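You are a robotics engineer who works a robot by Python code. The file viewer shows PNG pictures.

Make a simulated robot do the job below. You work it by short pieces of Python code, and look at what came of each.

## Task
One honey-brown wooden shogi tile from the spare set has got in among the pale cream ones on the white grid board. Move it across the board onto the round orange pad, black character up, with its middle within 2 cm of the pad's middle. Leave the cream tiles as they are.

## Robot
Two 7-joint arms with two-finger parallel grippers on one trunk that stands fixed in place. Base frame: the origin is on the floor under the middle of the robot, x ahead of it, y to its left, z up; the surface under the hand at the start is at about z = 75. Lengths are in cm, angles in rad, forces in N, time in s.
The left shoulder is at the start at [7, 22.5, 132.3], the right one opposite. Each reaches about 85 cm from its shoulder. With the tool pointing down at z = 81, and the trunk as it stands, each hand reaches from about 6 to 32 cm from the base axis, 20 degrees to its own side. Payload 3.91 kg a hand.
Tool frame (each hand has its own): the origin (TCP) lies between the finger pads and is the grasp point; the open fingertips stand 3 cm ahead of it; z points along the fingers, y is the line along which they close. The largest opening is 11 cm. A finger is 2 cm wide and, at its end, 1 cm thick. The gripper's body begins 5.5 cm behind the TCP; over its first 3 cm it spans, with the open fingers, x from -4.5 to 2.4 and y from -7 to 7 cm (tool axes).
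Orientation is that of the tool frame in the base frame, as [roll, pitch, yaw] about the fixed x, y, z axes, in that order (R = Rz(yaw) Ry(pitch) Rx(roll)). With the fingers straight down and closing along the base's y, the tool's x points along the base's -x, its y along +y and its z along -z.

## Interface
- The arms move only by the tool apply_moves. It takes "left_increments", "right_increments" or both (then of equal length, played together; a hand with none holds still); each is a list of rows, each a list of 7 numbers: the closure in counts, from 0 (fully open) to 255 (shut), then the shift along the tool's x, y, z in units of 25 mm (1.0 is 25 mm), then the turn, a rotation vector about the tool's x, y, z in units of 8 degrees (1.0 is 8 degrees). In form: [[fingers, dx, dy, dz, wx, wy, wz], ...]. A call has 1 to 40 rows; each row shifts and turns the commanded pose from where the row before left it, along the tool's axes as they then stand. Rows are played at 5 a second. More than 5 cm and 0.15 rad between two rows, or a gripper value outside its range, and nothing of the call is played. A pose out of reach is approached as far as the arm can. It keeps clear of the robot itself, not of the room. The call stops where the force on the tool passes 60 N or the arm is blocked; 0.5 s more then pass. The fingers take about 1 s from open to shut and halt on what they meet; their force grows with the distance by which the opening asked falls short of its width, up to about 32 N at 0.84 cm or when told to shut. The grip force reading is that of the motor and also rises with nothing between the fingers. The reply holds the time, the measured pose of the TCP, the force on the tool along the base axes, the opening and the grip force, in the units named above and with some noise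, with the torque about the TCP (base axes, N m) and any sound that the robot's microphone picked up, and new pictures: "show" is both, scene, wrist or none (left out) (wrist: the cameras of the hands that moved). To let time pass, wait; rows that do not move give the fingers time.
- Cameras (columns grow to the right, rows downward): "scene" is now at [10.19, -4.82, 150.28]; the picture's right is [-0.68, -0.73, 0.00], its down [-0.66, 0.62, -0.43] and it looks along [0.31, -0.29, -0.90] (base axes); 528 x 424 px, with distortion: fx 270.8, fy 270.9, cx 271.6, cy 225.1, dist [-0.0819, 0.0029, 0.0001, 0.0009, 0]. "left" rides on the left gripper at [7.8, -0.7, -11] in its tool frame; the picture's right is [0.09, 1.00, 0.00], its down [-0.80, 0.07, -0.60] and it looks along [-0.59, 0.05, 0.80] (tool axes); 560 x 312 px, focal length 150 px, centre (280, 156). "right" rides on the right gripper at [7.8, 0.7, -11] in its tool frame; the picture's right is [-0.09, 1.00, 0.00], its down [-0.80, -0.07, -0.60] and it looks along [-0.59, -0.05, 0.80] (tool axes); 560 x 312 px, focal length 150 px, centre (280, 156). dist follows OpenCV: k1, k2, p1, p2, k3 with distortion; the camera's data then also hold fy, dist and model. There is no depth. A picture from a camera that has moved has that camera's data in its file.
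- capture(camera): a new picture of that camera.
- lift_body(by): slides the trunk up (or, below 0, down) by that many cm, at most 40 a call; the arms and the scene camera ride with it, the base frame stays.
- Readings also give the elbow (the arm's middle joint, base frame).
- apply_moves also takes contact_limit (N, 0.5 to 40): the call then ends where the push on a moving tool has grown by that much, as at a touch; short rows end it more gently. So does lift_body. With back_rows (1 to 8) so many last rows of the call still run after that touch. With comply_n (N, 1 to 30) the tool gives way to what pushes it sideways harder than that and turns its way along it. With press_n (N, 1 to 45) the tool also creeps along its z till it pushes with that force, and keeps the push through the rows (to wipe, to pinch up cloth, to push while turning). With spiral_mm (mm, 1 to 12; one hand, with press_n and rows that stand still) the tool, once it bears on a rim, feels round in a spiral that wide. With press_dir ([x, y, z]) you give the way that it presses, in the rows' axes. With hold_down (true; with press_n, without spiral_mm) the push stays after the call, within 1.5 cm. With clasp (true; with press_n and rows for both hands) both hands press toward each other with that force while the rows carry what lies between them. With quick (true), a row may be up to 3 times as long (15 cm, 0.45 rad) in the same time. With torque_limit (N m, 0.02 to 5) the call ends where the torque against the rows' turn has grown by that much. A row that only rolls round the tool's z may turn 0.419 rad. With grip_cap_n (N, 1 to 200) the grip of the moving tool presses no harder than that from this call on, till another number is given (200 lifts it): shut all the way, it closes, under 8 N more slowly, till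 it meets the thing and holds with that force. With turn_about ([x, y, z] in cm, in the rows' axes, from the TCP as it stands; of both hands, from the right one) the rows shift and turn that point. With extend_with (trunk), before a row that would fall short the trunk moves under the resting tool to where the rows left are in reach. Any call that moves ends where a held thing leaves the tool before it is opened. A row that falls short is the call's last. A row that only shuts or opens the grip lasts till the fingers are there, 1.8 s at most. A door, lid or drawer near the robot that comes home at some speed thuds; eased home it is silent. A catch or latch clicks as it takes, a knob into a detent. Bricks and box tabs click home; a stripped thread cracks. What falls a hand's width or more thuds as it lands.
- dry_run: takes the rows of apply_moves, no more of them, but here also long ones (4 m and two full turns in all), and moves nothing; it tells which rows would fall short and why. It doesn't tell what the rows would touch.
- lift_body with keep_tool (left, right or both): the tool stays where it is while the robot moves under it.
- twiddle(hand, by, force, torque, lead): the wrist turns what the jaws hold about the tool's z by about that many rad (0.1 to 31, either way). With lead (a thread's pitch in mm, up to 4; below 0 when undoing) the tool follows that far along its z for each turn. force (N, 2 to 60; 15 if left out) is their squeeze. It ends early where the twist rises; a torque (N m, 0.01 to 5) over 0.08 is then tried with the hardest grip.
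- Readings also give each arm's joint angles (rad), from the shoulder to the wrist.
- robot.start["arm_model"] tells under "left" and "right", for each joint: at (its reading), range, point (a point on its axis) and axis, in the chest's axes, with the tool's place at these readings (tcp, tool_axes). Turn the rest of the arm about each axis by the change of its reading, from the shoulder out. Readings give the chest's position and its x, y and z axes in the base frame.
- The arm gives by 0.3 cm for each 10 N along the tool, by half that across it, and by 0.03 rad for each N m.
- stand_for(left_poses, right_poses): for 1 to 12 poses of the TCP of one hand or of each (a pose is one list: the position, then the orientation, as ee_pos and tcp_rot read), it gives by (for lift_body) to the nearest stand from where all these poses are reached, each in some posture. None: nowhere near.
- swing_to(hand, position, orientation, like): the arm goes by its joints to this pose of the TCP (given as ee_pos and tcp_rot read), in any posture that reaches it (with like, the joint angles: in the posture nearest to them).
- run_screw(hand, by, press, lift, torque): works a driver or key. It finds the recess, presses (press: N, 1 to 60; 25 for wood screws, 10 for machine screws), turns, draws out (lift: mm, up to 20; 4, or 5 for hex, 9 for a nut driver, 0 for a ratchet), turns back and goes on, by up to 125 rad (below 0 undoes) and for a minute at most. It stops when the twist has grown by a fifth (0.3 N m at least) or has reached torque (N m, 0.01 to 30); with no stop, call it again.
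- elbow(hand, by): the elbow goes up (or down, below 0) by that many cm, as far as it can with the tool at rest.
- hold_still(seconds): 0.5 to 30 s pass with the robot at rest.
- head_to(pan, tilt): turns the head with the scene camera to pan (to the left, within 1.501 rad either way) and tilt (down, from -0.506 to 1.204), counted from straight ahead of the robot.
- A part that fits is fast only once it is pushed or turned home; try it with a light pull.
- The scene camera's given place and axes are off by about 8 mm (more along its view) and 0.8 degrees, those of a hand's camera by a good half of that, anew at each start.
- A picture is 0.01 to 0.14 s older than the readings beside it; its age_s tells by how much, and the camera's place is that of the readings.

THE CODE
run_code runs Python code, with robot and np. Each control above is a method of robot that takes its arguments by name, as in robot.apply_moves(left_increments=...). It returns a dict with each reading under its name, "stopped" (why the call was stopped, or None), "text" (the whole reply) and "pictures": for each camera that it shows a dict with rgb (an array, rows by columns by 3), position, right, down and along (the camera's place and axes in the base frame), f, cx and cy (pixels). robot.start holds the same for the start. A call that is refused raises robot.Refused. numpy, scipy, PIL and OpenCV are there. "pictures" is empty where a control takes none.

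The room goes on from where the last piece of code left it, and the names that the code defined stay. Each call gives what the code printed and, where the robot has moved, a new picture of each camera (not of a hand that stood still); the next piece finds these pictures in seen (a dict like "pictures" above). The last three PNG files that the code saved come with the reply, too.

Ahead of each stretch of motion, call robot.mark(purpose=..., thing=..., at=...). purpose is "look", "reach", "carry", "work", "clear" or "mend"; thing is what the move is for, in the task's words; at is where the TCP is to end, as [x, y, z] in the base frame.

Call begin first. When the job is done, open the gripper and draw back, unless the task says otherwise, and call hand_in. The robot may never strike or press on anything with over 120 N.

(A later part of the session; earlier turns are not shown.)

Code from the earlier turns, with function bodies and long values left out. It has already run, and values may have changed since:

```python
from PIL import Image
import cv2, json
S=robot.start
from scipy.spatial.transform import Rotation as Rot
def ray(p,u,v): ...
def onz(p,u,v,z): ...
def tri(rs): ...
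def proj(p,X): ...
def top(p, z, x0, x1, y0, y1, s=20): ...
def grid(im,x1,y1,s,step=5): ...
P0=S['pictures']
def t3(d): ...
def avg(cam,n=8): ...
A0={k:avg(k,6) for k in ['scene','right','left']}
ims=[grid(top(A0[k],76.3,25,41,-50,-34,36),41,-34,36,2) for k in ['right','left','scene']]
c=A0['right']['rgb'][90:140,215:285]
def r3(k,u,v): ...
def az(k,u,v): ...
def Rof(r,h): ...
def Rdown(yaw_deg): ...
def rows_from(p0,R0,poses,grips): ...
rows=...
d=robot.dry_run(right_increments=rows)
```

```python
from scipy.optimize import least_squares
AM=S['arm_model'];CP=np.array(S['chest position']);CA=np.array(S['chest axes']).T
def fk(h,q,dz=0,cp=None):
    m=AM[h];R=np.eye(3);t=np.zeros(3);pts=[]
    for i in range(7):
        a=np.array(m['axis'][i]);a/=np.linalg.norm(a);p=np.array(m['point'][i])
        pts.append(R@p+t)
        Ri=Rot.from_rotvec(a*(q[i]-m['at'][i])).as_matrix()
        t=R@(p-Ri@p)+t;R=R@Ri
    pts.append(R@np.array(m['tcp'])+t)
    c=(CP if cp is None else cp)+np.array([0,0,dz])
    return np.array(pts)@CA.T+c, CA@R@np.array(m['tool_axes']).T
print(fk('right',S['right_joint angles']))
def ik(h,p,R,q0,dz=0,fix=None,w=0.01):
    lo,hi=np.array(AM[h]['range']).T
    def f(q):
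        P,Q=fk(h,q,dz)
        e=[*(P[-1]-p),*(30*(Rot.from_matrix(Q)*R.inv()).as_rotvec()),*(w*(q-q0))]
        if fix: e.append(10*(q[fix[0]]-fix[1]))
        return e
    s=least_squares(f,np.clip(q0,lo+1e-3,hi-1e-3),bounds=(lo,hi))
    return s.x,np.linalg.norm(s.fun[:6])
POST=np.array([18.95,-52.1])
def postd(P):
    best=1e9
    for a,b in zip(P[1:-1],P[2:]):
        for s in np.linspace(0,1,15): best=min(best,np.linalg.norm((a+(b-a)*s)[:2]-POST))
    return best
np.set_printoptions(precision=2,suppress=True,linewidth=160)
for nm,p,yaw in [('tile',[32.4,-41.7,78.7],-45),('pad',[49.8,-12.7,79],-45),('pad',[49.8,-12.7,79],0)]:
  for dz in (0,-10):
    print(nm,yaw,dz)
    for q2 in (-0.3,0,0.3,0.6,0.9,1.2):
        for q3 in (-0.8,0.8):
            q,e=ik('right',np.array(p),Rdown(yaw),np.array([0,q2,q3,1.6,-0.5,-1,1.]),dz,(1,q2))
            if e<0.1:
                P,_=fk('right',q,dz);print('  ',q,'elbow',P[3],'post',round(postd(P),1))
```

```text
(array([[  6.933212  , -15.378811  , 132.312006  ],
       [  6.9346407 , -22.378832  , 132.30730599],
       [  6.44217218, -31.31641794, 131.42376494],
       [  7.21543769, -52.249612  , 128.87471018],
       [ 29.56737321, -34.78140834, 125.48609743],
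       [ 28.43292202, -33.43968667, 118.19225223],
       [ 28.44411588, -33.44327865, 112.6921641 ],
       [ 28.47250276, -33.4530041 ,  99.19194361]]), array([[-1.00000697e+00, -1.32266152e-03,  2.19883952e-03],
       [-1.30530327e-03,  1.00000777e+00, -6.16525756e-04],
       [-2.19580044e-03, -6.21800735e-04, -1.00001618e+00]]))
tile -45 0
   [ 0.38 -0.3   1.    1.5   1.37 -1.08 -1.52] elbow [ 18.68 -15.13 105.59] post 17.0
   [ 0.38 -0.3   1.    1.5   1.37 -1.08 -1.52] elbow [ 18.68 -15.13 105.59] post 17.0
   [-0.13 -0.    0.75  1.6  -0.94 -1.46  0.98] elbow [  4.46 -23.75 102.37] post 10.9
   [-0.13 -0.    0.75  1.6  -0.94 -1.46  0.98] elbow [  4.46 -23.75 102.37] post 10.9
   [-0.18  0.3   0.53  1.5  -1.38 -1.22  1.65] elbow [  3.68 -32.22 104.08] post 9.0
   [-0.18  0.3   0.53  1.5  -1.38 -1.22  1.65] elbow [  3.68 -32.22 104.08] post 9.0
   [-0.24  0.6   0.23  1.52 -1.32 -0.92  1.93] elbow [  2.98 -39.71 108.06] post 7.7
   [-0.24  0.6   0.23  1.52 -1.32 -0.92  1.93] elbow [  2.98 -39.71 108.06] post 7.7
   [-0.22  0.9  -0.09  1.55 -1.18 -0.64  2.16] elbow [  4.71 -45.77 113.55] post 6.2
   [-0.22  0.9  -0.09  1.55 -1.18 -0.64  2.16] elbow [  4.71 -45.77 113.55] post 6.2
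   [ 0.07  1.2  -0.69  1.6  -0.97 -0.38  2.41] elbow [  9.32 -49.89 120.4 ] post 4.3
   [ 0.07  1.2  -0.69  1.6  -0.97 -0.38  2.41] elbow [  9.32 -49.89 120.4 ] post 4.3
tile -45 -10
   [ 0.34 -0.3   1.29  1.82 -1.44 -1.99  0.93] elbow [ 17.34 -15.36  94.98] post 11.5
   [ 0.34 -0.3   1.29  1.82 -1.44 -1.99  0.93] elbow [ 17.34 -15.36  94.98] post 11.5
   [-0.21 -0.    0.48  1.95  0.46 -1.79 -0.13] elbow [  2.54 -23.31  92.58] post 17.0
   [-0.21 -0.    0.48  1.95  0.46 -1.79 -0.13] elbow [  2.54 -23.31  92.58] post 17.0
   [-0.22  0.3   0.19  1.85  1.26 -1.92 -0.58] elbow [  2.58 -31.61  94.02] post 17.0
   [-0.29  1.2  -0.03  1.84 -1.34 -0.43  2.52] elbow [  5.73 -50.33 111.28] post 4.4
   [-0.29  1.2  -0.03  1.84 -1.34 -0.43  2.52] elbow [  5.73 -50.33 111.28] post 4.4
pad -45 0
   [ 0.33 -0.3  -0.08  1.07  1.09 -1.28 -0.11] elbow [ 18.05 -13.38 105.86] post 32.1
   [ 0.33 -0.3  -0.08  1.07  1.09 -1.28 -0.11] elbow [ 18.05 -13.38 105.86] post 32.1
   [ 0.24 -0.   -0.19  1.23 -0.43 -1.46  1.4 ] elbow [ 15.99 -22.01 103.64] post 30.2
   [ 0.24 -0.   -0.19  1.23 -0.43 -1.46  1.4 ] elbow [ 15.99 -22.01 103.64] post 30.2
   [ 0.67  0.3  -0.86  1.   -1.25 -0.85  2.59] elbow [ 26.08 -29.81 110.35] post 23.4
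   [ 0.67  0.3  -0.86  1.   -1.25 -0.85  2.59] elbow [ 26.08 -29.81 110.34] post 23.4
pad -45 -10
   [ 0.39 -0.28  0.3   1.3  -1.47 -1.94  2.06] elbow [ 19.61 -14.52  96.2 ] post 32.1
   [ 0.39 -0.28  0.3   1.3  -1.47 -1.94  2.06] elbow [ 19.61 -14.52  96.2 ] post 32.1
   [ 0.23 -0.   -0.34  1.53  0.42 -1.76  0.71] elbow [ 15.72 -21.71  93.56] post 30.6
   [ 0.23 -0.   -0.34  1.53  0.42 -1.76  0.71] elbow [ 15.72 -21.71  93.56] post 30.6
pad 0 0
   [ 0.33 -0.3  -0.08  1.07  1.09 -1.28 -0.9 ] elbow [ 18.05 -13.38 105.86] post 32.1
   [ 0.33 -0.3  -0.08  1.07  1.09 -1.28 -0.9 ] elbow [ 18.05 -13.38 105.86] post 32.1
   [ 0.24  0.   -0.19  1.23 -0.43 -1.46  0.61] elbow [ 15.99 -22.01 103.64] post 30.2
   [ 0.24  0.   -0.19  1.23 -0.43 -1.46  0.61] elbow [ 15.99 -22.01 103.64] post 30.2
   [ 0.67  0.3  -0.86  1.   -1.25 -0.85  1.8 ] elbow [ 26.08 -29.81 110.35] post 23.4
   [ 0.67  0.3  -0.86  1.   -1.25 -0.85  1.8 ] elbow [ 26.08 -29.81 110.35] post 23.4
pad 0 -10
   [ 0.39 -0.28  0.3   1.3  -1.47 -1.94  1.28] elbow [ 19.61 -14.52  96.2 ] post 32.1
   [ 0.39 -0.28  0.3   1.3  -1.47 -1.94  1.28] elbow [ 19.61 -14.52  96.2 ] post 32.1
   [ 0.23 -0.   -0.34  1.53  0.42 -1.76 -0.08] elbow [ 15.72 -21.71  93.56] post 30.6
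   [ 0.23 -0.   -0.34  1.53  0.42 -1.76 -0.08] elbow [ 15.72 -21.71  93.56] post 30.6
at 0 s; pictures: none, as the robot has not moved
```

```python
q0=np.array(S['right_joint angles'])
for z in (85,):
  for yaw in (-45,):
    for q2 in (0.15,0.25,0.35,0.5):
        q,e=ik('right',np.array([32.2,-41.5,z]),Rdown(yaw),np.array([-0.2,q2,0.5,1.6,-1.3,-1.2,1.6]),0,(1,q2))
        print(z,yaw,q,round(e,3))
        for s in np.linspace(0,1,7):
            P,Q=fk('right',q0+(q-q0)*s)
            print('    ',round(s,2),'tcp',P[-1],'elbow',P[3],'post',round(postd(P),1),'tilt',round(np.degrees(np.arccos(min(1,-Q[2,2])))))
print(robot.stand_for(right_poses=[[32.4,-41.7,78.7,*Rdown(-45).as_euler('xyz')],[49.8,-12.7,79,*Rdown(-45).as_euler('xyz')]])['text'])
```

```text
85 -45 [ 0.06 -0.11  0.98  1.67 -1.4  -1.7   1.2 ] 1.727
     0.0 tcp [ 28.47 -33.45  99.19] elbow [  7.22 -52.25 128.87] post 7.2 tilt 0
     0.17 tcp [ 37.19 -37.08 101.43] elbow [  4.47 -50.58 122.18] post 7.2 tilt 19
     0.33 tcp [ 41.79 -42.96 103.37] elbow [  3.23 -47.11 115.61] post 6.8 tilt 31
     0.5 tcp [ 42.2  -48.79 102.57] elbow [  3.46 -42.03 109.82] post 6.3 tilt 35
     0.67 tcp [ 39.71 -51.8   98.1 ] elbow [  4.94 -35.67 105.41] post 6.1 tilt 30
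     0.83 tcp [ 36.11 -49.79  91.  ] elbow [  7.28 -28.44 102.86] post 7.2 tilt 19
     1.0 tcp [ 32.77 -42.    83.73] elbow [  9.95 -20.78 102.43] post 10.3 tilt 2
85 -45 [-0.25  0.32  0.54  1.69 -1.47 -1.17  1.79] 3.753
     0.0 tcp [ 28.47 -33.45  99.19] elbow [  7.22 -52.25 128.87] post 7.2 tilt 0
     0.17 tcp [ 33.03 -35.9   98.52] elbow [  4.85 -51.2  124.  ] post 7.1 tilt 9
     0.33 tcp [ 35.86 -38.97  97.33] elbow [  3.03 -49.15 119.19] post 7.0 tilt 15
     0.5 tcp [ 36.9  -41.89  95.14] elbow [  1.79 -46.17 114.66] post 6.8 tilt 17
     0.67 tcp [ 36.35 -43.77  91.76] elbow [  1.15 -42.36 110.6 ] post 6.9 tilt 16
     0.83 tcp [ 34.59 -43.82  87.36] elbow [  1.08 -37.86 107.2 ] post 7.5 tilt 12
     1.0 tcp [ 32.08 -41.48  82.44] elbow [  1.51 -32.81 104.63] post 8.8 tilt 5
85 -45 [-0.31  0.52  0.4   1.7  -1.47 -0.99  1.99] 2.983
     0.0 tcp [ 28.47 -33.45  99.19] elbow [  7.22 -52.25 128.87] post 7.2 tilt 0
     0.17 tcp [ 31.94 -35.67  98.06] elbow [  5.21 -51.45 124.83] post 7.0 tilt 6
     0.33 tcp [ 34.17 -38.21  96.46] elbow [  3.57 -49.96 120.81] post 6.8 tilt 10
     0.5 tcp [ 35.13 -40.56  94.16] elbow [  2.3  -47.81 116.94] post 6.6 tilt 12
     0.67 tcp [ 34.93 -42.19  91.06] elbow [  1.44 -45.04 113.33] post 6.6 tilt 12
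     0.83 tcp [ 33.76 -42.62  87.27] elbow [  0.98 -41.74 110.08] post 7.0 tilt 9
     1.0 tcp [ 31.9  -41.47  83.06] elbow [  0.9  -37.97 107.31] post 7.9 tilt 4
85 -45 [-0.32  0.66  0.3   1.71 -1.47 -0.86  2.13] 2.014
     0.0 tcp [ 28.47 -33.45  99.19] elbow [  7.22 -52.25 128.87] post 7.2 tilt 0
     0.17 tcp [ 31.34 -35.6   97.88] elbow [  5.52 -51.61 125.41] post 7.0 tilt 5
     0.33 tcp [ 33.23 -37.91  96.14] elbow [  4.1  -50.46 121.95] post 6.7 tilt 8
     0.5 tcp [ 34.12 -40.    93.83] elbow [  2.98 -48.82 118.55] post 6.4 tilt 9
     0.67 tcp [ 34.11 -41.5   90.93] elbow [  2.18 -46.72 115.31] post 6.2 tilt 8
     0.83 tcp [ 33.32 -42.09  87.5 ] elbow [  1.69 -44.19 112.29] post 6.5 tilt 6
     1.0 tcp [ 31.94 -41.5   83.71] elbow [  1.5  -41.28 109.56] post 7.3 tilt 3
by: 0.0
at 0 s; pictures: scene
```

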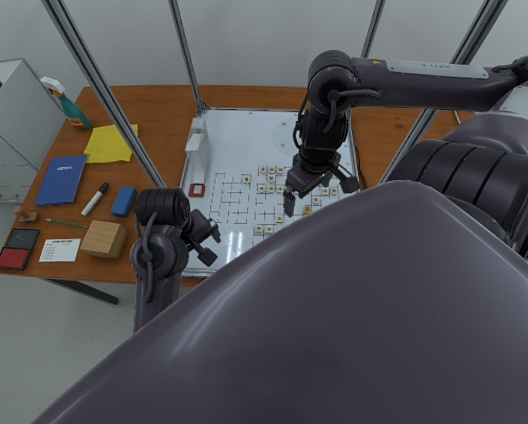

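```python
lo,hi=np.array(AM['right']['range']).T
def sols(p,R,dz,n=60,seed=0):
    rng=np.random.default_rng(seed);out=[]
    for i in range(n):
        qi=np.array([rng.uniform(-1,1),rng.uniform(-.3,1.4),rng.uniform(-1,1.2),1.6,rng.uniform(-1.4,1.4),rng.uniform(-1.9,-.3),rng.uniform(-1,2.8)])
        q,e=ik('right',np.array(p,float),R,qi,dz,w=0.05)
        if e<0.05: out.append(q)
    return sorted(out,key=lambda q:q[1])
import time;t=time.time()
for dz in (0,6):
  for p in ([32.3,-41.6,85],[49.8,-12.7,79]):
    print('dz',dz,p);last=-9
    for q in sols(p,Rdown(-45),dz,30):
        if q[1]-last>0.04:
            P,_=fk('right',q,dz);print('  ',q,'elbow',P[3],'post',round(postd(P),1));last=q[1]
print(time.time()-t)
```

```text
dz 0 [32.3, -41.6, 85]
   [ 0.08 -0.2   1.03  1.76 -1.19 -1.75  0.94] elbow [ 10.33 -18.24 102.72] post 11.1
   [-0.15 -0.15  0.7   1.87 -0.18 -1.67  0.26] elbow [  4.13 -19.3  102.53] post 15.8
   [-0.18 -0.1   0.59  1.87  0.17 -1.67  0.02] elbow [  3.22 -20.49 102.53] post 16.8
   [-0.19 -0.04  0.48  1.85  0.52 -1.68 -0.22] elbow [  2.95 -22.13 102.51] post 17.0
   [-0.19  0.02  0.4   1.82  0.81 -1.7  -0.41] elbow [  3.16 -23.85 102.51] post 17.0
   [-0.18  0.08  0.33  1.79  1.04 -1.73 -0.57] elbow [  3.55 -25.51 102.59] post 17.0
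   [-0.16  0.19  0.23  1.73  1.36 -1.79 -0.77] elbow [  4.23 -28.42 102.98] post 17.0
   [-0.27  0.87  0.13  1.71 -1.47 -0.69  2.31] elbow [  3.76 -45.5  113.35] post 6.2
   [-0.28  0.97  0.05  1.73 -1.39 -0.61  2.35] elbow [  4.27 -47.2  115.54] post 5.6
   [-0.25  1.13 -0.11  1.75 -1.26 -0.49  2.43] elbow [  5.62 -49.38 119.14] post 4.9
   [-0.17  1.24 -0.29  1.77 -1.17 -0.41  2.49] elbow [  7.09 -50.62 121.99] post 4.2
   [ 0.05  1.36 -0.61  1.79 -1.06 -0.32  2.56] elbow [  8.95 -51.46 124.94] post 3.6
   [ 0.68  1.43 -1.34  1.8  -0.95 -0.25  2.64] elbow [ 11.13 -51.82 127.85] post 3.1
dz 0 [49.8, -12.7, 79]
   [ 0.39 -0.4   0.1   1.02  1.2  -1.13 -0.33] elbow [ 19.23 -10.85 107.4 ] post 32.1
   [ 0.33 -0.31 -0.07  1.07  1.1  -1.27 -0.13] elbow [ 18.11 -13.23 105.94] post 32.1
   [ 0.27 -0.2  -0.2   1.15  0.85 -1.4   0.19] elbow [ 16.63 -16.17 104.53] post 32.1
   [ 0.24 -0.15 -0.23  1.19  0.66 -1.44  0.39] elbow [ 15.89 -17.54 104.02] post 32.1
   [ 0.21 -0.09 -0.24  1.24  0.36 -1.47  0.68] elbow [ 15.17 -19.14 103.57] post 32.1
   [ 0.21 -0.05 -0.22  1.26  0.04 -1.48  0.97] elbow [ 15.   -20.42 103.41] post 31.7
   [ 0.24 -0.   -0.19  1.24 -0.39 -1.46  1.36] elbow [ 15.85 -21.87 103.6 ] post 30.4
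   [ 0.31  0.05 -0.21  1.17 -0.78 -1.41  1.75] elbow [ 17.85 -23.46 104.31] post 28.7
   [ 0.39  0.11 -0.31  1.09 -1.04 -1.32  2.05] elbow [ 20.19 -25.22 105.47] post 26.9
   [ 0.48  0.18 -0.45  1.04 -1.17 -1.19  2.27] elbow [ 22.2  -26.86 106.79] post 25.4
   [ 0.66  0.3  -0.84  1.   -1.25 -0.87  2.58] elbow [ 25.93 -29.71 110.19] post 23.5
   [ 0.97  0.37 -1.47  1.04 -1.16 -0.41  2.92] elbow [ 30.71 -31.35 116.23] post 23.4
dz 6 [32.3, -41.6, 85]
   [ 0.05 -0.14  0.58  1.56  1.22 -1.42 -1.01] elbow [  9.96 -19.29 108.55] post 17.0
   [-0.16 -0.1   0.7   1.69 -0.38 -1.5   0.46] elbow [  3.77 -20.74 108.45] post 14.3
   [-0.13 -0.01  0.76  1.62 -0.95 -1.47  0.97] elbow [  4.52 -23.39 108.35] post 10.9
   [-0.12  0.08  0.73  1.56 -1.23 -1.42  1.29] elbow [  4.77 -26.21 108.56] post 9.7
   [-0.24  0.55  0.29  1.52 -1.36 -0.97  1.91] elbow [  2.86 -38.44 113.22] post 8.0
   [-0.25  0.71  0.13  1.54 -1.29 -0.82  2.03] elbow [  3.21 -42.16 115.97] post 7.2
   [-0.24  0.88 -0.06  1.56 -1.2  -0.66  2.16] elbow [  4.39 -45.49 119.24] post 6.3
   [-0.19  1.   -0.22  1.58 -1.13 -0.56  2.24] elbow [  5.69 -47.4  121.68] post 5.6
   [-0.13  1.09 -0.36  1.59 -1.07 -0.49  2.31] elbow [  6.93 -48.61 123.6 ] post 5.1
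   [ 0.02  1.19 -0.62  1.61 -0.99 -0.4   2.4 ] elbow [  8.81 -49.8  126.1 ] post 4.5
   [ 0.17  1.24 -0.82  1.62 -0.93 -0.35  2.45] elbow [ 10.11 -50.31 127.63] post 4.1
   [ 0.66  1.31 -1.45  1.64 -0.81 -0.25  2.57] elbow [ 13.16 -50.81 130.75] post 3.3
dz 6 [49.8, -12.7, 79]
   [ 0.42 -0.4   0.27  0.83  0.92 -0.97 -0.13] elbow [ 20.09 -11.14 113.71] post 32.1
   [ 0.37 -0.34  0.12  0.87  0.83 -1.07  0.03] elbow [ 18.98 -12.59 112.55] post 32.1
   [ 0.33 -0.29  0.02  0.9   0.73 -1.14  0.18] elbow [ 18.18 -13.84 111.76] post 32.1
   [ 0.3  -0.24 -0.05  0.94  0.62 -1.2   0.32] elbow [ 17.51 -15.09 111.12] post 32.1
   [ 0.28 -0.19 -0.11  0.97  0.49 -1.24  0.48] elbow [ 16.98 -16.38 110.61] post 32.1
   [ 0.26 -0.12 -0.17  1.01  0.25 -1.28  0.75] elbow [ 16.51 -18.4  110.08] post 32.1
   [ 0.27 -0.03 -0.23  1.02 -0.13 -1.29  1.15] elbow [ 16.9  -21.11 109.97] post 31.0
   [ 0.31  0.03 -0.28  0.99 -0.36 -1.26  1.39] elbow [ 17.82 -22.63 110.28] post 29.5
   [ 0.38  0.09 -0.37  0.94 -0.62 -1.19  1.7 ] elbow [ 19.64 -24.44 111.13] post 27.7
   [ 0.46  0.15 -0.51  0.88 -0.8  -1.09  1.94] elbow [ 21.65 -25.84 112.32] post 26.4
   [ 0.66  0.23 -0.93  0.79 -1.   -0.78  2.37] elbow [ 26.02 -27.69 115.69] post 25.4
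8.328927278518677
at 0 s; pictures: none, as the robot has not moved
```

```python
def bodypts(P,Q):
    loc=[[x,y,z] for x in(-4.5,2.4) for y in(-7,7) for z in(-5.5,-8.5)]+[[0,-6,3],[0,6,3],[9.5,-1.5,-11],[9.5,3,-11]]
    return P[-1]+np.array(loc)@Q.T
PL,QL=fk('left',S['left_joint angles']);BL=np.vstack([bodypts(PL,QL),PL[3:]])
for z in (85,):
    for qi in ([-0.18,-0.1,0.59,1.87,0.17,-1.67,0.02],[-0.19,-0.04,0.48,1.85,0.52,-1.68,-0.22],[-0.15,-0.15,0.7,1.87,-0.18,-1.67,0.26],[-0.18,0.08,0.33,1.79,1.04,-1.73,-0.57]):
        q,e=ik('right',np.array([32.2,-41.5,z]),Rdown(-45),np.array(qi))
        print(z,q,round(e,3))
        for s in np.linspace(0,1,9):
            P,Q=fk('right',q0+(q-q0)*s);B=bodypts(P,Q)
            print('    ',round(s,2),'tcp',P[-1],'elbow',P[3],'post',round(postd(P),1),'handpost',np.linalg.norm(B[:,:2]-POST,axis=1).min().round(1),'minz',B[:,2].min().round(1),'left',np.linalg.norm(B[:,None]-BL[None],axis=2).min().round(1),'tilt',round(np.degrees(np.arccos(min(1,-Q[2,2])))))
```

```text
85 [-0.18 -0.1   0.59  1.88  0.17 -1.67  0.02] 0.0
     0.0 tcp [ 28.47 -33.45  99.19] elbow [  7.22 -52.25 128.87] post 7.2 handpost 13.6 minz 96.2 left 13.5 tilt 0
     0.12 tcp [ 36.89 -32.19 100.03] elbow [  4.76 -51.15 123.85] post 7.8 handpost 18.0 minz 96.8 left 12.9 tilt 20
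     0.25 tcp [ 43.76 -34.13 102.48] elbow [  2.86 -48.99 118.92] post 8.4 handpost 19.4 minz 99.8 left 14.7 tilt 36
     0.38 tcp [ 47.79 -38.77 104.62] elbow [  1.55 -45.85 114.3 ] post 9.2 handpost 19.9 minz 102.5 left 18.4 tilt 47
     0.5 tcp [ 48.44 -44.57 104.79] elbow [  0.85 -41.83 110.2 ] post 10.1 handpost 19.0 minz 102.5 left 22.5 tilt 51
     0.62 tcp [ 46.05 -49.35 102.13] elbow [  0.73 -37.09 106.83] post 11.3 handpost 16.9 minz 99.5 left 25.9 tilt 47
     0.75 tcp [ 41.64 -51.08  96.97] elbow [  1.13 -31.81 104.35] post 12.8 handpost 13.4 minz 93.8 left 26.1 tilt 36
     0.88 tcp [ 36.6  -48.49  90.63] elbow [  1.97 -26.17 102.9 ] post 14.8 handpost 10.1 minz 87.2 left 24.3 tilt 20
     1.0 tcp [ 32.2 -41.5  85. ] elbow [  3.11 -20.4  102.55] post 16.8 handpost 9.9 minz 82.0 left 21.0 tilt 0
85 [-0.2  -0.04  0.48  1.86  0.52 -1.68 -0.22] 0.0
     0.0 tcp [ 28.47 -33.45  99.19] elbow [  7.22 -52.25 128.87] post 7.2 handpost 13.6 minz 96.2 left 13.5 tilt 0
     0.12 tcp [ 37.46 -31.78 100.01] elbow [  4.85 -51.21 124.03] post 7.8 handpost 18.3 minz 96.8 left 12.6 tilt 21
     0.25 tcp [ 44.84 -33.74 102.77] elbow [  2.98 -49.18 119.26] post 8.4 handpost 20.1 minz 100.2 left 14.3 tilt 39
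     0.38 tcp [ 49.07 -38.82 105.25] elbow [  1.68 -46.23 114.76] post 9.2 handpost 20.7 minz 103.1 left 18.4 tilt 50
     0.5 tcp [ 49.53 -45.18 105.53] elbow [  0.94 -42.45 110.74] post 10.3 handpost 19.6 minz 103.1 left 23.0 tilt 54
     0.62 tcp [ 46.65 -50.34 102.71] elbow [  0.75 -37.98 107.36] post 11.7 handpost 17.1 minz 99.9 left 26.7 tilt 50
     0.75 tcp [ 41.74 -52.04  97.23] elbow [  1.06 -32.98 104.79] post 13.6 handpost 13.6 minz 93.8 left 26.8 tilt 38
     0.88 tcp [ 36.43 -49.05  90.64] elbow [  1.78 -27.61 103.15] post 16.1 handpost 10.0 minz 87.0 left 24.6 tilt 21
     1.0 tcp [ 32.2 -41.5  85. ] elbow [  2.83 -22.06 102.52] post 17.0 handpost 9.9 minz 82.0 left 21.0 tilt 0
85 [-0.15 -0.15  0.69  1.88 -0.18 -1.67  0.26] 0.0
     0.0 tcp [ 28.47 -33.45  99.19] elbow [  7.22 -52.25 128.87] post 7.2 handpost 13.6 minz 96.2 left 13.5 tilt 0
     0.12 tcp [ 36.46 -32.76 100.16] elbow [  4.73 -51.11 123.72] post 7.8 handpost 17.4 minz 96.9 left 13.4 tilt 19
     0.25 tcp [ 42.87 -34.88 102.42] elbow [  2.85 -48.86 118.66] post 8.3 handpost 18.7 minz 99.7 left 15.5 tilt 34
     0.38 tcp [ 46.62 -39.31 104.3 ] elbow [  1.62 -45.57 113.92] post 8.9 handpost 19.0 minz 102.1 left 18.8 tilt 44
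     0.5 tcp [ 47.29 -44.65 104.33] elbow [  1.06 -41.38 109.76] post 9.6 handpost 18.1 minz 102.1 left 22.7 tilt 48
     0.62 tcp [ 45.2  -49.03 101.74] elbow [  1.12 -36.45 106.38] post 10.4 handpost 16.3 minz 99.2 left 25.6 tilt 45
     0.75 tcp [ 41.24 -50.6   96.79] elbow [  1.71 -30.97 103.97] post 11.6 handpost 12.9 minz 93.8 left 25.9 tilt 35
     0.88 tcp [ 36.55 -48.16  90.63] elbow [  2.73 -25.15 102.66] post 13.1 handpost 10.0 minz 87.3 left 24.1 tilt 19
     1.0 tcp [ 32.2 -41.5  85. ] elbow [  4.02 -19.21 102.55] post 15.8 handpost 9.9 minz 82.0 left 21.0 tilt 0
85 [-0.18  0.08  0.33  1.8   1.04 -1.73 -0.57] 0.0
     0.0 tcp [ 28.47 -33.45  99.19] elbow [  7.22 -52.25 128.87] post 7.2 handpost 13.6 minz 96.2 left 13.5 tilt 0
     0.12 tcp [ 38.53 -31.49 100.14] elbow [  5.06 -51.32 124.38] post 7.6 handpost 18.6 minz 96.9 left 12.3 tilt 24
     0.25 tcp [ 46.7  -33.91 103.52] elbow [  3.37 -49.55 119.93] post 8.2 handpost 20.9 minz 101.3 left 14.4 tilt 43
     0.38 tcp [ 51.   -39.98 106.55] elbow [  2.2  -46.97 115.67] post 8.9 handpost 21.6 minz 104.2 left 19.5 tilt 55
     0.5 tcp [ 50.78 -47.33 106.92] elbow [  1.54 -43.67 111.78] post 10.0 handpost 20.0 minz 104.1 left 25.0 tilt 59
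     0.62 tcp [ 46.87 -52.87 103.68] elbow [  1.4  -39.75 108.4 ] post 11.6 handpost 16.9 minz 100.4 left 28.8 tilt 53
     0.75 tcp [ 41.13 -54.12  97.58] elbow [  1.71 -35.32 105.67] post 13.9 handpost 13.4 minz 93.7 left 28.4 tilt 40
     0.88 tcp [ 35.68 -50.08  90.61] elbow [  2.41 -30.5  103.71] post 16.7 handpost 9.6 minz 86.6 left 25.4 tilt 21
     1.0 tcp [ 32.2 -41.5  85. ] elbow [  3.42 -25.45 102.6 ] post 17.0 handpost 9.9 minz 82.0 left 21.0 tilt 0
at 0 s; pictures: none, as the robot has not moved
```

```python
qt,e=ik('right',np.array([32.2,-41.5,85]),Rdown(-45),np.array([-0.19,-0.08,0.55,1.87,0.25,-1.67,-0.04]))
robot.mark(purpose='reach',thing='honey-brown shogi tile',at=[32.2,-41.5,85])
r=robot.swing_to(hand='right',position=[32.2,-41.5,85],orientation=[float(a) for a in Rdown(-45).as_euler('xyz')],like=[float(a) for a in qt])
print(r['text'])
```

```text
Traceback (most recent call last):
  File "code9", line 4, in <module>
    r=robot.swing_to(hand='right',position=[32.2,-41.5,85],orientation=[float(a) for a in Rdown(-45).as_euler('xyz')],like=[float(a) for a in qt])
Refused: it found no way there; nothing moved
at 0 s; pictures: scene
```

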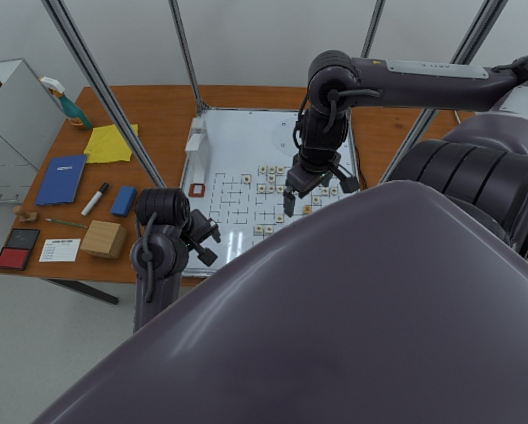

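```python
def pathinfo(qa,qb,dz=0):
    Ps=[fk('right',qa+(qb-qa)*s,dz) for s in np.linspace(0,1,21)]
    a,b=Ps[0][0][-1],Ps[-1][0][-1];dev=0
    for P,Q in Ps:
        s=np.clip((P[-1]-a)@(b-a)/((b-a)@(b-a)),0,1);dev=max(dev,np.linalg.norm(P[-1]-a-s*(b-a)))
    return 'dev %.1f post %.1f handpost %.1f minz %.1f tilt %.0f'%(dev,min(postd(P) for P,Q in Ps),min(np.linalg.norm(bodypts(P,Q)[:,:2]-POST,axis=1).min() for P,Q in Ps),min(bodypts(P,Q)[:,2].min() for P,Q in Ps),max(np.degrees(np.arccos(min(1,-Q[2,2]))) for P,Q in Ps))
print(qt,pathinfo(q0,qt))
for dz,p in [(0,[32.2,-41.5,85]),(0,[32.2,-41.5,83]),(0,[32.2,-41.5,81.5]),(6,[32.2,-41.5,85]),(9,[32.2,-41.5,85])]:
    print(dz,p)
    for q5 in (-1.4,-1.3,-1.1,-0.9,-0.6,-0.3):
        q,e=ik('right',np.array(p),Rdown(-45),np.array([-0.15,0.1,0.7,1.7,q5,-1.5,1.]),dz,(4,q5))
        if e<0.05: print('  ',q,'elbow',fk('right',q,dz)[0][3],pathinfo(q0,q,dz))
```

```text
[-0.19 -0.09  0.56  1.87  0.26 -1.67 -0.04] dev 23.4 post 7.2 handpost 9.2 minz 82.0 tilt 52
0 [32.2, -41.5, 85]
   [ 0.16 -0.21  1.12  1.73 -1.4  -1.81  1.07] elbow [ 12.43 -17.97 103.08] dev 22.3 post 5.8 handpost 7.8 minz 82.0 tilt 40
   [ 0.12 -0.2   1.07  1.75 -1.3  -1.78  1.01] elbow [ 11.3  -18.07 102.87] dev 21.8 post 6.3 handpost 8.1 minz 82.0 tilt 40
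   [ 0.05 -0.2   0.99  1.79 -1.1  -1.73  0.88] elbow [  9.4  -18.16 102.64] dev 21.3 post 7.1 handpost 8.5 minz 82.0 tilt 41
   [-0.01 -0.19  0.92  1.82 -0.9  -1.71  0.75] elbow [  7.83 -18.21 102.54] dev 21.1 post 7.2 handpost 8.9 minz 82.0 tilt 42
   [-0.08 -0.18  0.83  1.85 -0.6  -1.68  0.54] elbow [  5.92 -18.43 102.52] dev 21.2 post 7.2 handpost 9.2 minz 82.0 tilt 44
   [-0.13 -0.16  0.73  1.87 -0.3  -1.67  0.34] elbow [  4.47 -18.92 102.54] dev 21.7 post 7.2 handpost 9.3 minz 82.0 tilt 47
0 [32.2, -41.5, 83]
   [ 0.06 -0.13  1.01  1.66 -1.4  -1.69  1.18] elbow [  9.94 -20.3  102.46] dev 20.0 post 5.8 handpost 8.1 minz 80.0 tilt 35
   [ 0.04 -0.13  0.98  1.69 -1.3  -1.68  1.1 ] elbow [  9.13 -20.19 102.4 ] dev 19.9 post 6.2 handpost 8.3 minz 80.0 tilt 36
   [-0.01 -0.14  0.93  1.73 -1.1  -1.65  0.95] elbow [  7.74 -19.87 102.35] dev 19.9 post 6.9 handpost 8.7 minz 80.0 tilt 37
   [-0.05 -0.15  0.88  1.76 -0.9  -1.64  0.8 ] elbow [  6.57 -19.56 102.37] dev 20.1 post 7.2 handpost 9.0 minz 80.0 tilt 39
   [-0.11 -0.15  0.8   1.79 -0.6  -1.62  0.58] elbow [  5.15 -19.29 102.45] dev 20.7 post 7.2 handpost 9.2 minz 80.0 tilt 43
   [-0.15 -0.15  0.72  1.82 -0.3  -1.61  0.36] elbow [  4.1  -19.34 102.53] dev 21.6 post 7.2 handpost 9.3 minz 80.0 tilt 46
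0 [32.2, -41.5, 81.5]
   [-0.01 -0.04  0.9   1.61 -1.4  -1.59  1.28] elbow [  7.93 -22.71 102.26] dev 18.0 post 5.8 handpost 8.4 minz 78.5 tilt 31
   [-0.02 -0.06  0.89  1.64 -1.3  -1.59  1.19] elbow [  7.45 -22.24 102.24] dev 18.3 post 6.1 handpost 8.5 minz 78.5 tilt 32
   [-0.06 -0.08  0.87  1.68 -1.1  -1.58  1.01] elbow [  6.52 -21.4  102.26] dev 18.8 post 6.7 handpost 8.8 minz 78.5 tilt 35
   [-0.09 -0.1   0.84  1.71 -0.9  -1.58  0.84] elbow [  5.68 -20.72 102.31] dev 19.4 post 7.2 handpost 9.1 minz 78.5 tilt 37
   [-0.12 -0.13  0.78  1.75 -0.6  -1.57  0.6 ] elbow [  4.62 -20.02 102.42] dev 20.4 post 7.2 handpost 9.2 minz 78.5 tilt 41
   [-0.15 -0.13  0.71  1.77 -0.3  -1.57  0.37] elbow [  3.87 -19.72 102.51] dev 21.5 post 7.2 handpost 9.3 minz 78.5 tilt 45
6 [32.2, -41.5, 85]
   [-0.17  0.26  0.57  1.52 -1.4  -1.25  1.63] elbow [  3.78 -31.28 109.76] dev 12.1 post 5.7 handpost 9.1 minz 82.0 tilt 19
   [-0.13  0.12  0.7   1.54 -1.3  -1.39  1.4 ] elbow [  4.58 -27.31 108.74] dev 14.8 post 5.8 handpost 8.9 minz 82.0 tilt 24
   [-0.13  0.03  0.75  1.59 -1.1  -1.45  1.14] elbow [  4.62 -24.58 108.41] dev 16.8 post 6.3 handpost 9.0 minz 82.0 tilt 30
   [-0.13 -0.03  0.76  1.63 -0.9  -1.48  0.93] elbow [  4.34 -22.98 108.36] dev 18.1 post 6.8 handpost 9.2 minz 82.0 tilt 34
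   [-0.15 -0.08  0.73  1.67 -0.6  -1.49  0.65] elbow [  3.88 -21.4  108.41] dev 19.8 post 7.2 handpost 9.2 minz 82.0 tilt 39
   [-0.16 -0.11  0.69  1.7  -0.3  -1.5   0.39] elbow [  3.61 -20.44 108.49] dev 21.5 post 7.2 handpost 9.2 minz 82.0 tilt 43
9 [32.2, -41.5, 85]
   [-0.2   0.22  0.54  1.48 -1.1  -1.24  1.35] elbow [  2.83 -30.06 112.53] dev 13.7 post 5.7 handpost 9.3 minz 82.0 tilt 22
   [-0.18  0.09  0.64  1.52 -0.9  -1.34  1.05] elbow [  3.1  -26.29 111.74] dev 16.5 post 6.2 handpost 9.3 minz 82.0 tilt 29
   [-0.18 -0.01  0.67  1.57 -0.6  -1.39  0.71] elbow [  3.24 -23.31 111.48] dev 19.1 post 6.9 handpost 9.2 minz 82.0 tilt 36
   [-0.17 -0.07  0.66  1.6  -0.3  -1.41  0.42] elbow [  3.49 -21.46 111.45] dev 21.5 post 7.2 handpost 9.2 minz 82.0 tilt 41
at 0 s; pictures: none, as the robot has not moved
```

```python
for p in ([34,-41.5,83.5],[36,-41.5,84],[36,-39,84],[38,-40,84],[38,-42,85],[35,-43,84],[33,-38,83]):
    print(p)
    for q5 in (-1.3,-1.1,-0.9,-0.6):
        q,e=ik('right',np.array(p,float),Rdown(-45),np.array([-0.15,0.1,0.7,1.7,q5,-1.5,1.]),0,(4,q5))
        if e<0.05: print('  ',q,'elbow',fk('right',q)[0][3],pathinfo(q0,q))
```

```text
[34, -41.5, 83.5]
   [ 0.08 -0.11  0.96  1.65 -1.3  -1.7   1.13] elbow [ 10.44 -20.73 102.49] dev 20.0 post 6.2 handpost 9.6 minz 80.5 tilt 36
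   [ 0.03 -0.12  0.9   1.69 -1.1  -1.67  0.98] elbow [  8.99 -20.5  102.37] dev 19.9 post 6.9 handpost 10.0 minz 80.5 tilt 38
   [-0.02 -0.12  0.85  1.73 -0.9  -1.66  0.83] elbow [  7.78 -20.27 102.32] dev 20.1 post 7.2 handpost 10.3 minz 80.5 tilt 40
   [-0.07 -0.12  0.77  1.76 -0.6  -1.64  0.61] elbow [  6.3  -20.1  102.33] dev 20.7 post 7.2 handpost 10.6 minz 80.5 tilt 43
[36, -41.5, 84]
   [ 0.12 -0.08  0.93  1.61 -1.3  -1.73  1.16] elbow [ 11.81 -21.47 102.65] dev 19.9 post 6.1 handpost 11.1 minz 81.0 tilt 36
   [ 0.07 -0.09  0.88  1.65 -1.1  -1.7   1.01] elbow [ 10.35 -21.3  102.45] dev 19.8 post 6.7 handpost 11.5 minz 81.0 tilt 38
   [ 0.03 -0.09  0.82  1.68 -0.9  -1.68  0.86] elbow [  9.12 -21.12 102.35] dev 19.9 post 7.2 handpost 11.8 minz 81.0 tilt 40
   [-0.03 -0.09  0.74  1.72 -0.6  -1.66  0.64] elbow [  7.63 -21.01 102.28] dev 20.5 post 7.2 handpost 12.2 minz 81.0 tilt 43
[36, -39, 84]
   [ 0.09 -0.13  0.88  1.65 -1.3  -1.73  1.2 ] elbow [ 10.93 -20.07 102.6 ] dev 18.9 post 6.9 handpost 11.7 minz 81.0 tilt 35
   [ 0.04 -0.13  0.82  1.7  -1.1  -1.7   1.06] elbow [  9.38 -20.09 102.43] dev 18.6 post 7.2 handpost 12.3 minz 81.0 tilt 36
   [-0.01 -0.12  0.77  1.73 -0.9  -1.68  0.91] elbow [  8.08 -20.07 102.35] dev 18.7 post 7.2 handpost 12.7 minz 81.0 tilt 38
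   [-0.07 -0.12  0.68  1.77 -0.6  -1.66  0.69] elbow [  6.51 -20.15 102.32] dev 19.1 post 7.2 handpost 13.1 minz 81.0 tilt 41
[38, -40, 84]
   [ 0.14 -0.06  0.85  1.57 -1.3  -1.72  1.24] elbow [ 12.29 -21.95 102.72] dev 18.9 post 6.3 handpost 12.8 minz 81.0 tilt 34
   [ 0.09 -0.07  0.8   1.61 -1.1  -1.69  1.09] elbow [ 10.89 -21.8  102.51] dev 18.7 post 6.8 handpost 13.3 minz 81.0 tilt 36
   [ 0.04 -0.07  0.75  1.65 -0.9  -1.67  0.93] elbow [  9.71 -21.64 102.38] dev 18.9 post 7.2 handpost 13.6 minz 81.0 tilt 38
   [-0.01 -0.07  0.67  1.69 -0.6  -1.66  0.71] elbow [  8.26 -21.55 102.28] dev 19.4 post 7.2 handpost 13.6 minz 81.0 tilt 41
[38, -42, 85]
   [ 0.19 -0.06  0.93  1.56 -1.3  -1.77  1.16] elbow [ 13.73 -22.08 103.02] dev 20.3 post 5.9 handpost 12.4 minz 82.0 tilt 37
   [ 0.13 -0.06  0.87  1.61 -1.1  -1.73  1.02] elbow [ 12.22 -22.   102.71] dev 20.0 post 6.5 handpost 12.9 minz 82.0 tilt 39
   [ 0.09 -0.06  0.81  1.64 -0.9  -1.71  0.87] elbow [ 10.94 -21.91 102.51] dev 20.0 post 6.9 handpost 13.2 minz 82.0 tilt 40
   [ 0.03 -0.06  0.73  1.68 -0.6  -1.69  0.65] elbow [  9.38 -21.91 102.34] dev 20.4 post 7.2 handpost 13.6 minz 82.0 tilt 43
[35, -43, 84]
   [ 0.13 -0.08  0.98  1.6  -1.3  -1.72  1.11] elbow [ 11.86 -21.75 102.65] dev 20.8 post 5.7 handpost 10.0 minz 81.0 tilt 37
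   [ 0.08 -0.08  0.93  1.65 -1.1  -1.69  0.96] elbow [ 10.42 -21.5  102.45] dev 20.7 post 6.3 handpost 10.3 minz 81.0 tilt 39
   [ 0.03 -0.09  0.87  1.68 -0.9  -1.68  0.81] elbow [  9.21 -21.26 102.35] dev 20.9 post 6.9 handpost 10.5 minz 81.0 tilt 41
   [-0.02 -0.09  0.8   1.72 -0.6  -1.66  0.59] elbow [  7.73 -21.07 102.28] dev 21.4 post 7.2 handpost 10.7 minz 81.0 tilt 44
[33, -38, 83]
   [-0.01 -0.16  0.88  1.73 -1.3  -1.67  1.2 ] elbow [  7.98 -19.01 102.45] dev 17.7 post 7.2 handpost 10.4 minz 80.0 tilt 33
   [-0.06 -0.16  0.82  1.77 -1.1  -1.65  1.05] elbow [  6.51 -18.91 102.44] dev 17.6 post 7.2 handpost 10.9 minz 80.0 tilt 35
   [-0.1  -0.17  0.77  1.8  -0.9  -1.63  0.9 ] elbow [  5.27 -18.78 102.5 ] dev 17.8 post 7.2 handpost 11.3 minz 80.0 tilt 37
   [-0.16 -0.16  0.69  1.83 -0.6  -1.61  0.68] elbow [  3.78 -18.73 102.63] dev 18.4 post 7.2 handpost 11.7 minz 80.0 tilt 40
at 0 s; pictures: none, as the robot has not moved
```

```python
pa=[33.5,-38.5,84.0]
qt,e=ik('right',np.array(pa),Rdown(-45),np.array([-0.1,-0.15,0.77,1.8,-0.9,-1.63,0.9]),0,(4,-0.9))
print(qt,e,pathinfo(q0,qt))
robot.mark(purpose='reach',thing='honey-brown shogi tile',at=pa)
r=robot.swing_to(hand='right',position=pa,orientation=[float(a) for a in Rdown(-45).as_euler('xyz')],like=[float(a) for a in qt])
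print(r['text'])
```

```text
[-0.07 -0.18  0.8   1.81 -0.9  -1.67  0.87] 8.108010046227481e-07 dev 18.6 post 7.2 handpost 11.3 minz 81.0 tilt 38
t: 4.5
left_ee_pos: [37.01, -6.5, 94.2]
left_tcp_rot: [3.14, 0.0, 3.141]
left_ft_force: [0.1, -0.5, -0.5]
left_wrist_torque: [0.0, 0.02, -0.01]
left_finger_gap: 11.0
left_finger_force: 0.2
left_joint angles: [0.126, -0.108, -0.775, 1.749, 0.031, -1.915, 0.75]
left_elbow: [12.37, 17.91, 103.11]
right_ee_pos: [33.6, -38.57, 84.01]
right_tcp_rot: [-3.141, -0.001, 2.356]
right_ft_force: [-0.3, 0.0, -0.7]
right_wrist_torque: [0.01, -0.03, 0.01]
right_finger_gap: 10.99
right_finger_force: 0.1
right_joint angles: [-0.066, -0.188, 0.81, 1.815, -0.93, -1.67, 0.89]
right_elbow: [6.42, -18.36, 102.85]
trunk travel left (down, up): [-81.8, 12.2]
chest position: [0.34, -0.07, 132.43]
chest axes: [[1.0, 0.0, -0.0024], [0.0, 1.0, 0.0013], [0.0024, -0.0013, 1.0]]
head pan, tilt: [-0.752, 1.122]
at 4 s; pictures: scene, right
```

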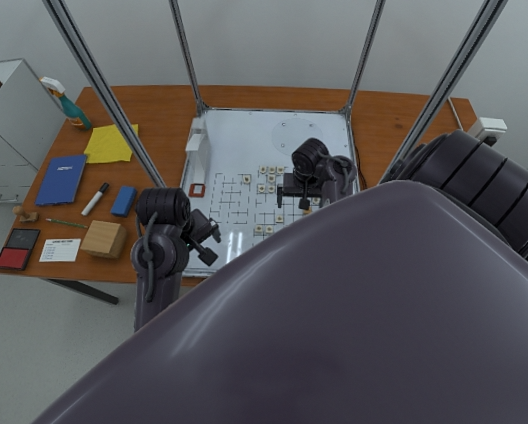

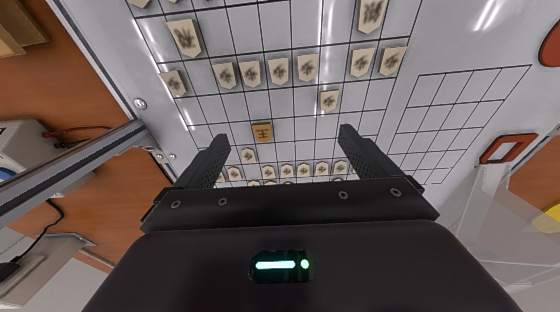

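```python
A1={k:avg(k,6) for k in ['right','left']}
p=A1['right'];print({a:b for a,b in p.items() if a!='rgb'})
Image.fromarray(p['rgb']).resize((1680,936),Image.LANCZOS).save('a.png')
Image.fromarray(p['rgb'][105:165,225:305]).resize((80*14,60*14),Image.BICUBIC).save('b.png')
ims=[grid(top(q,75.5,25,41,-50,-34,36),41,-34,36,2) for q in [A0['right'],A1['right'],A1['left']]]
Image.fromarray(np.hstack(ims)).save('z.png')
```

```text
{'position': array([ 28.37, -32.54,  94.8 ]), 'right': array([0.77, 0.64, 0.  ]), 'down': array([ 0.52, -0.62,  0.59]), 'along': array([ 0.38, -0.45, -0.81]), 'f': 150.2, 'cx': 280.0, 'cy': 156.0, 'age_s': 0.024}
at 4 s; pictures: a.png, b.png, z.png
```

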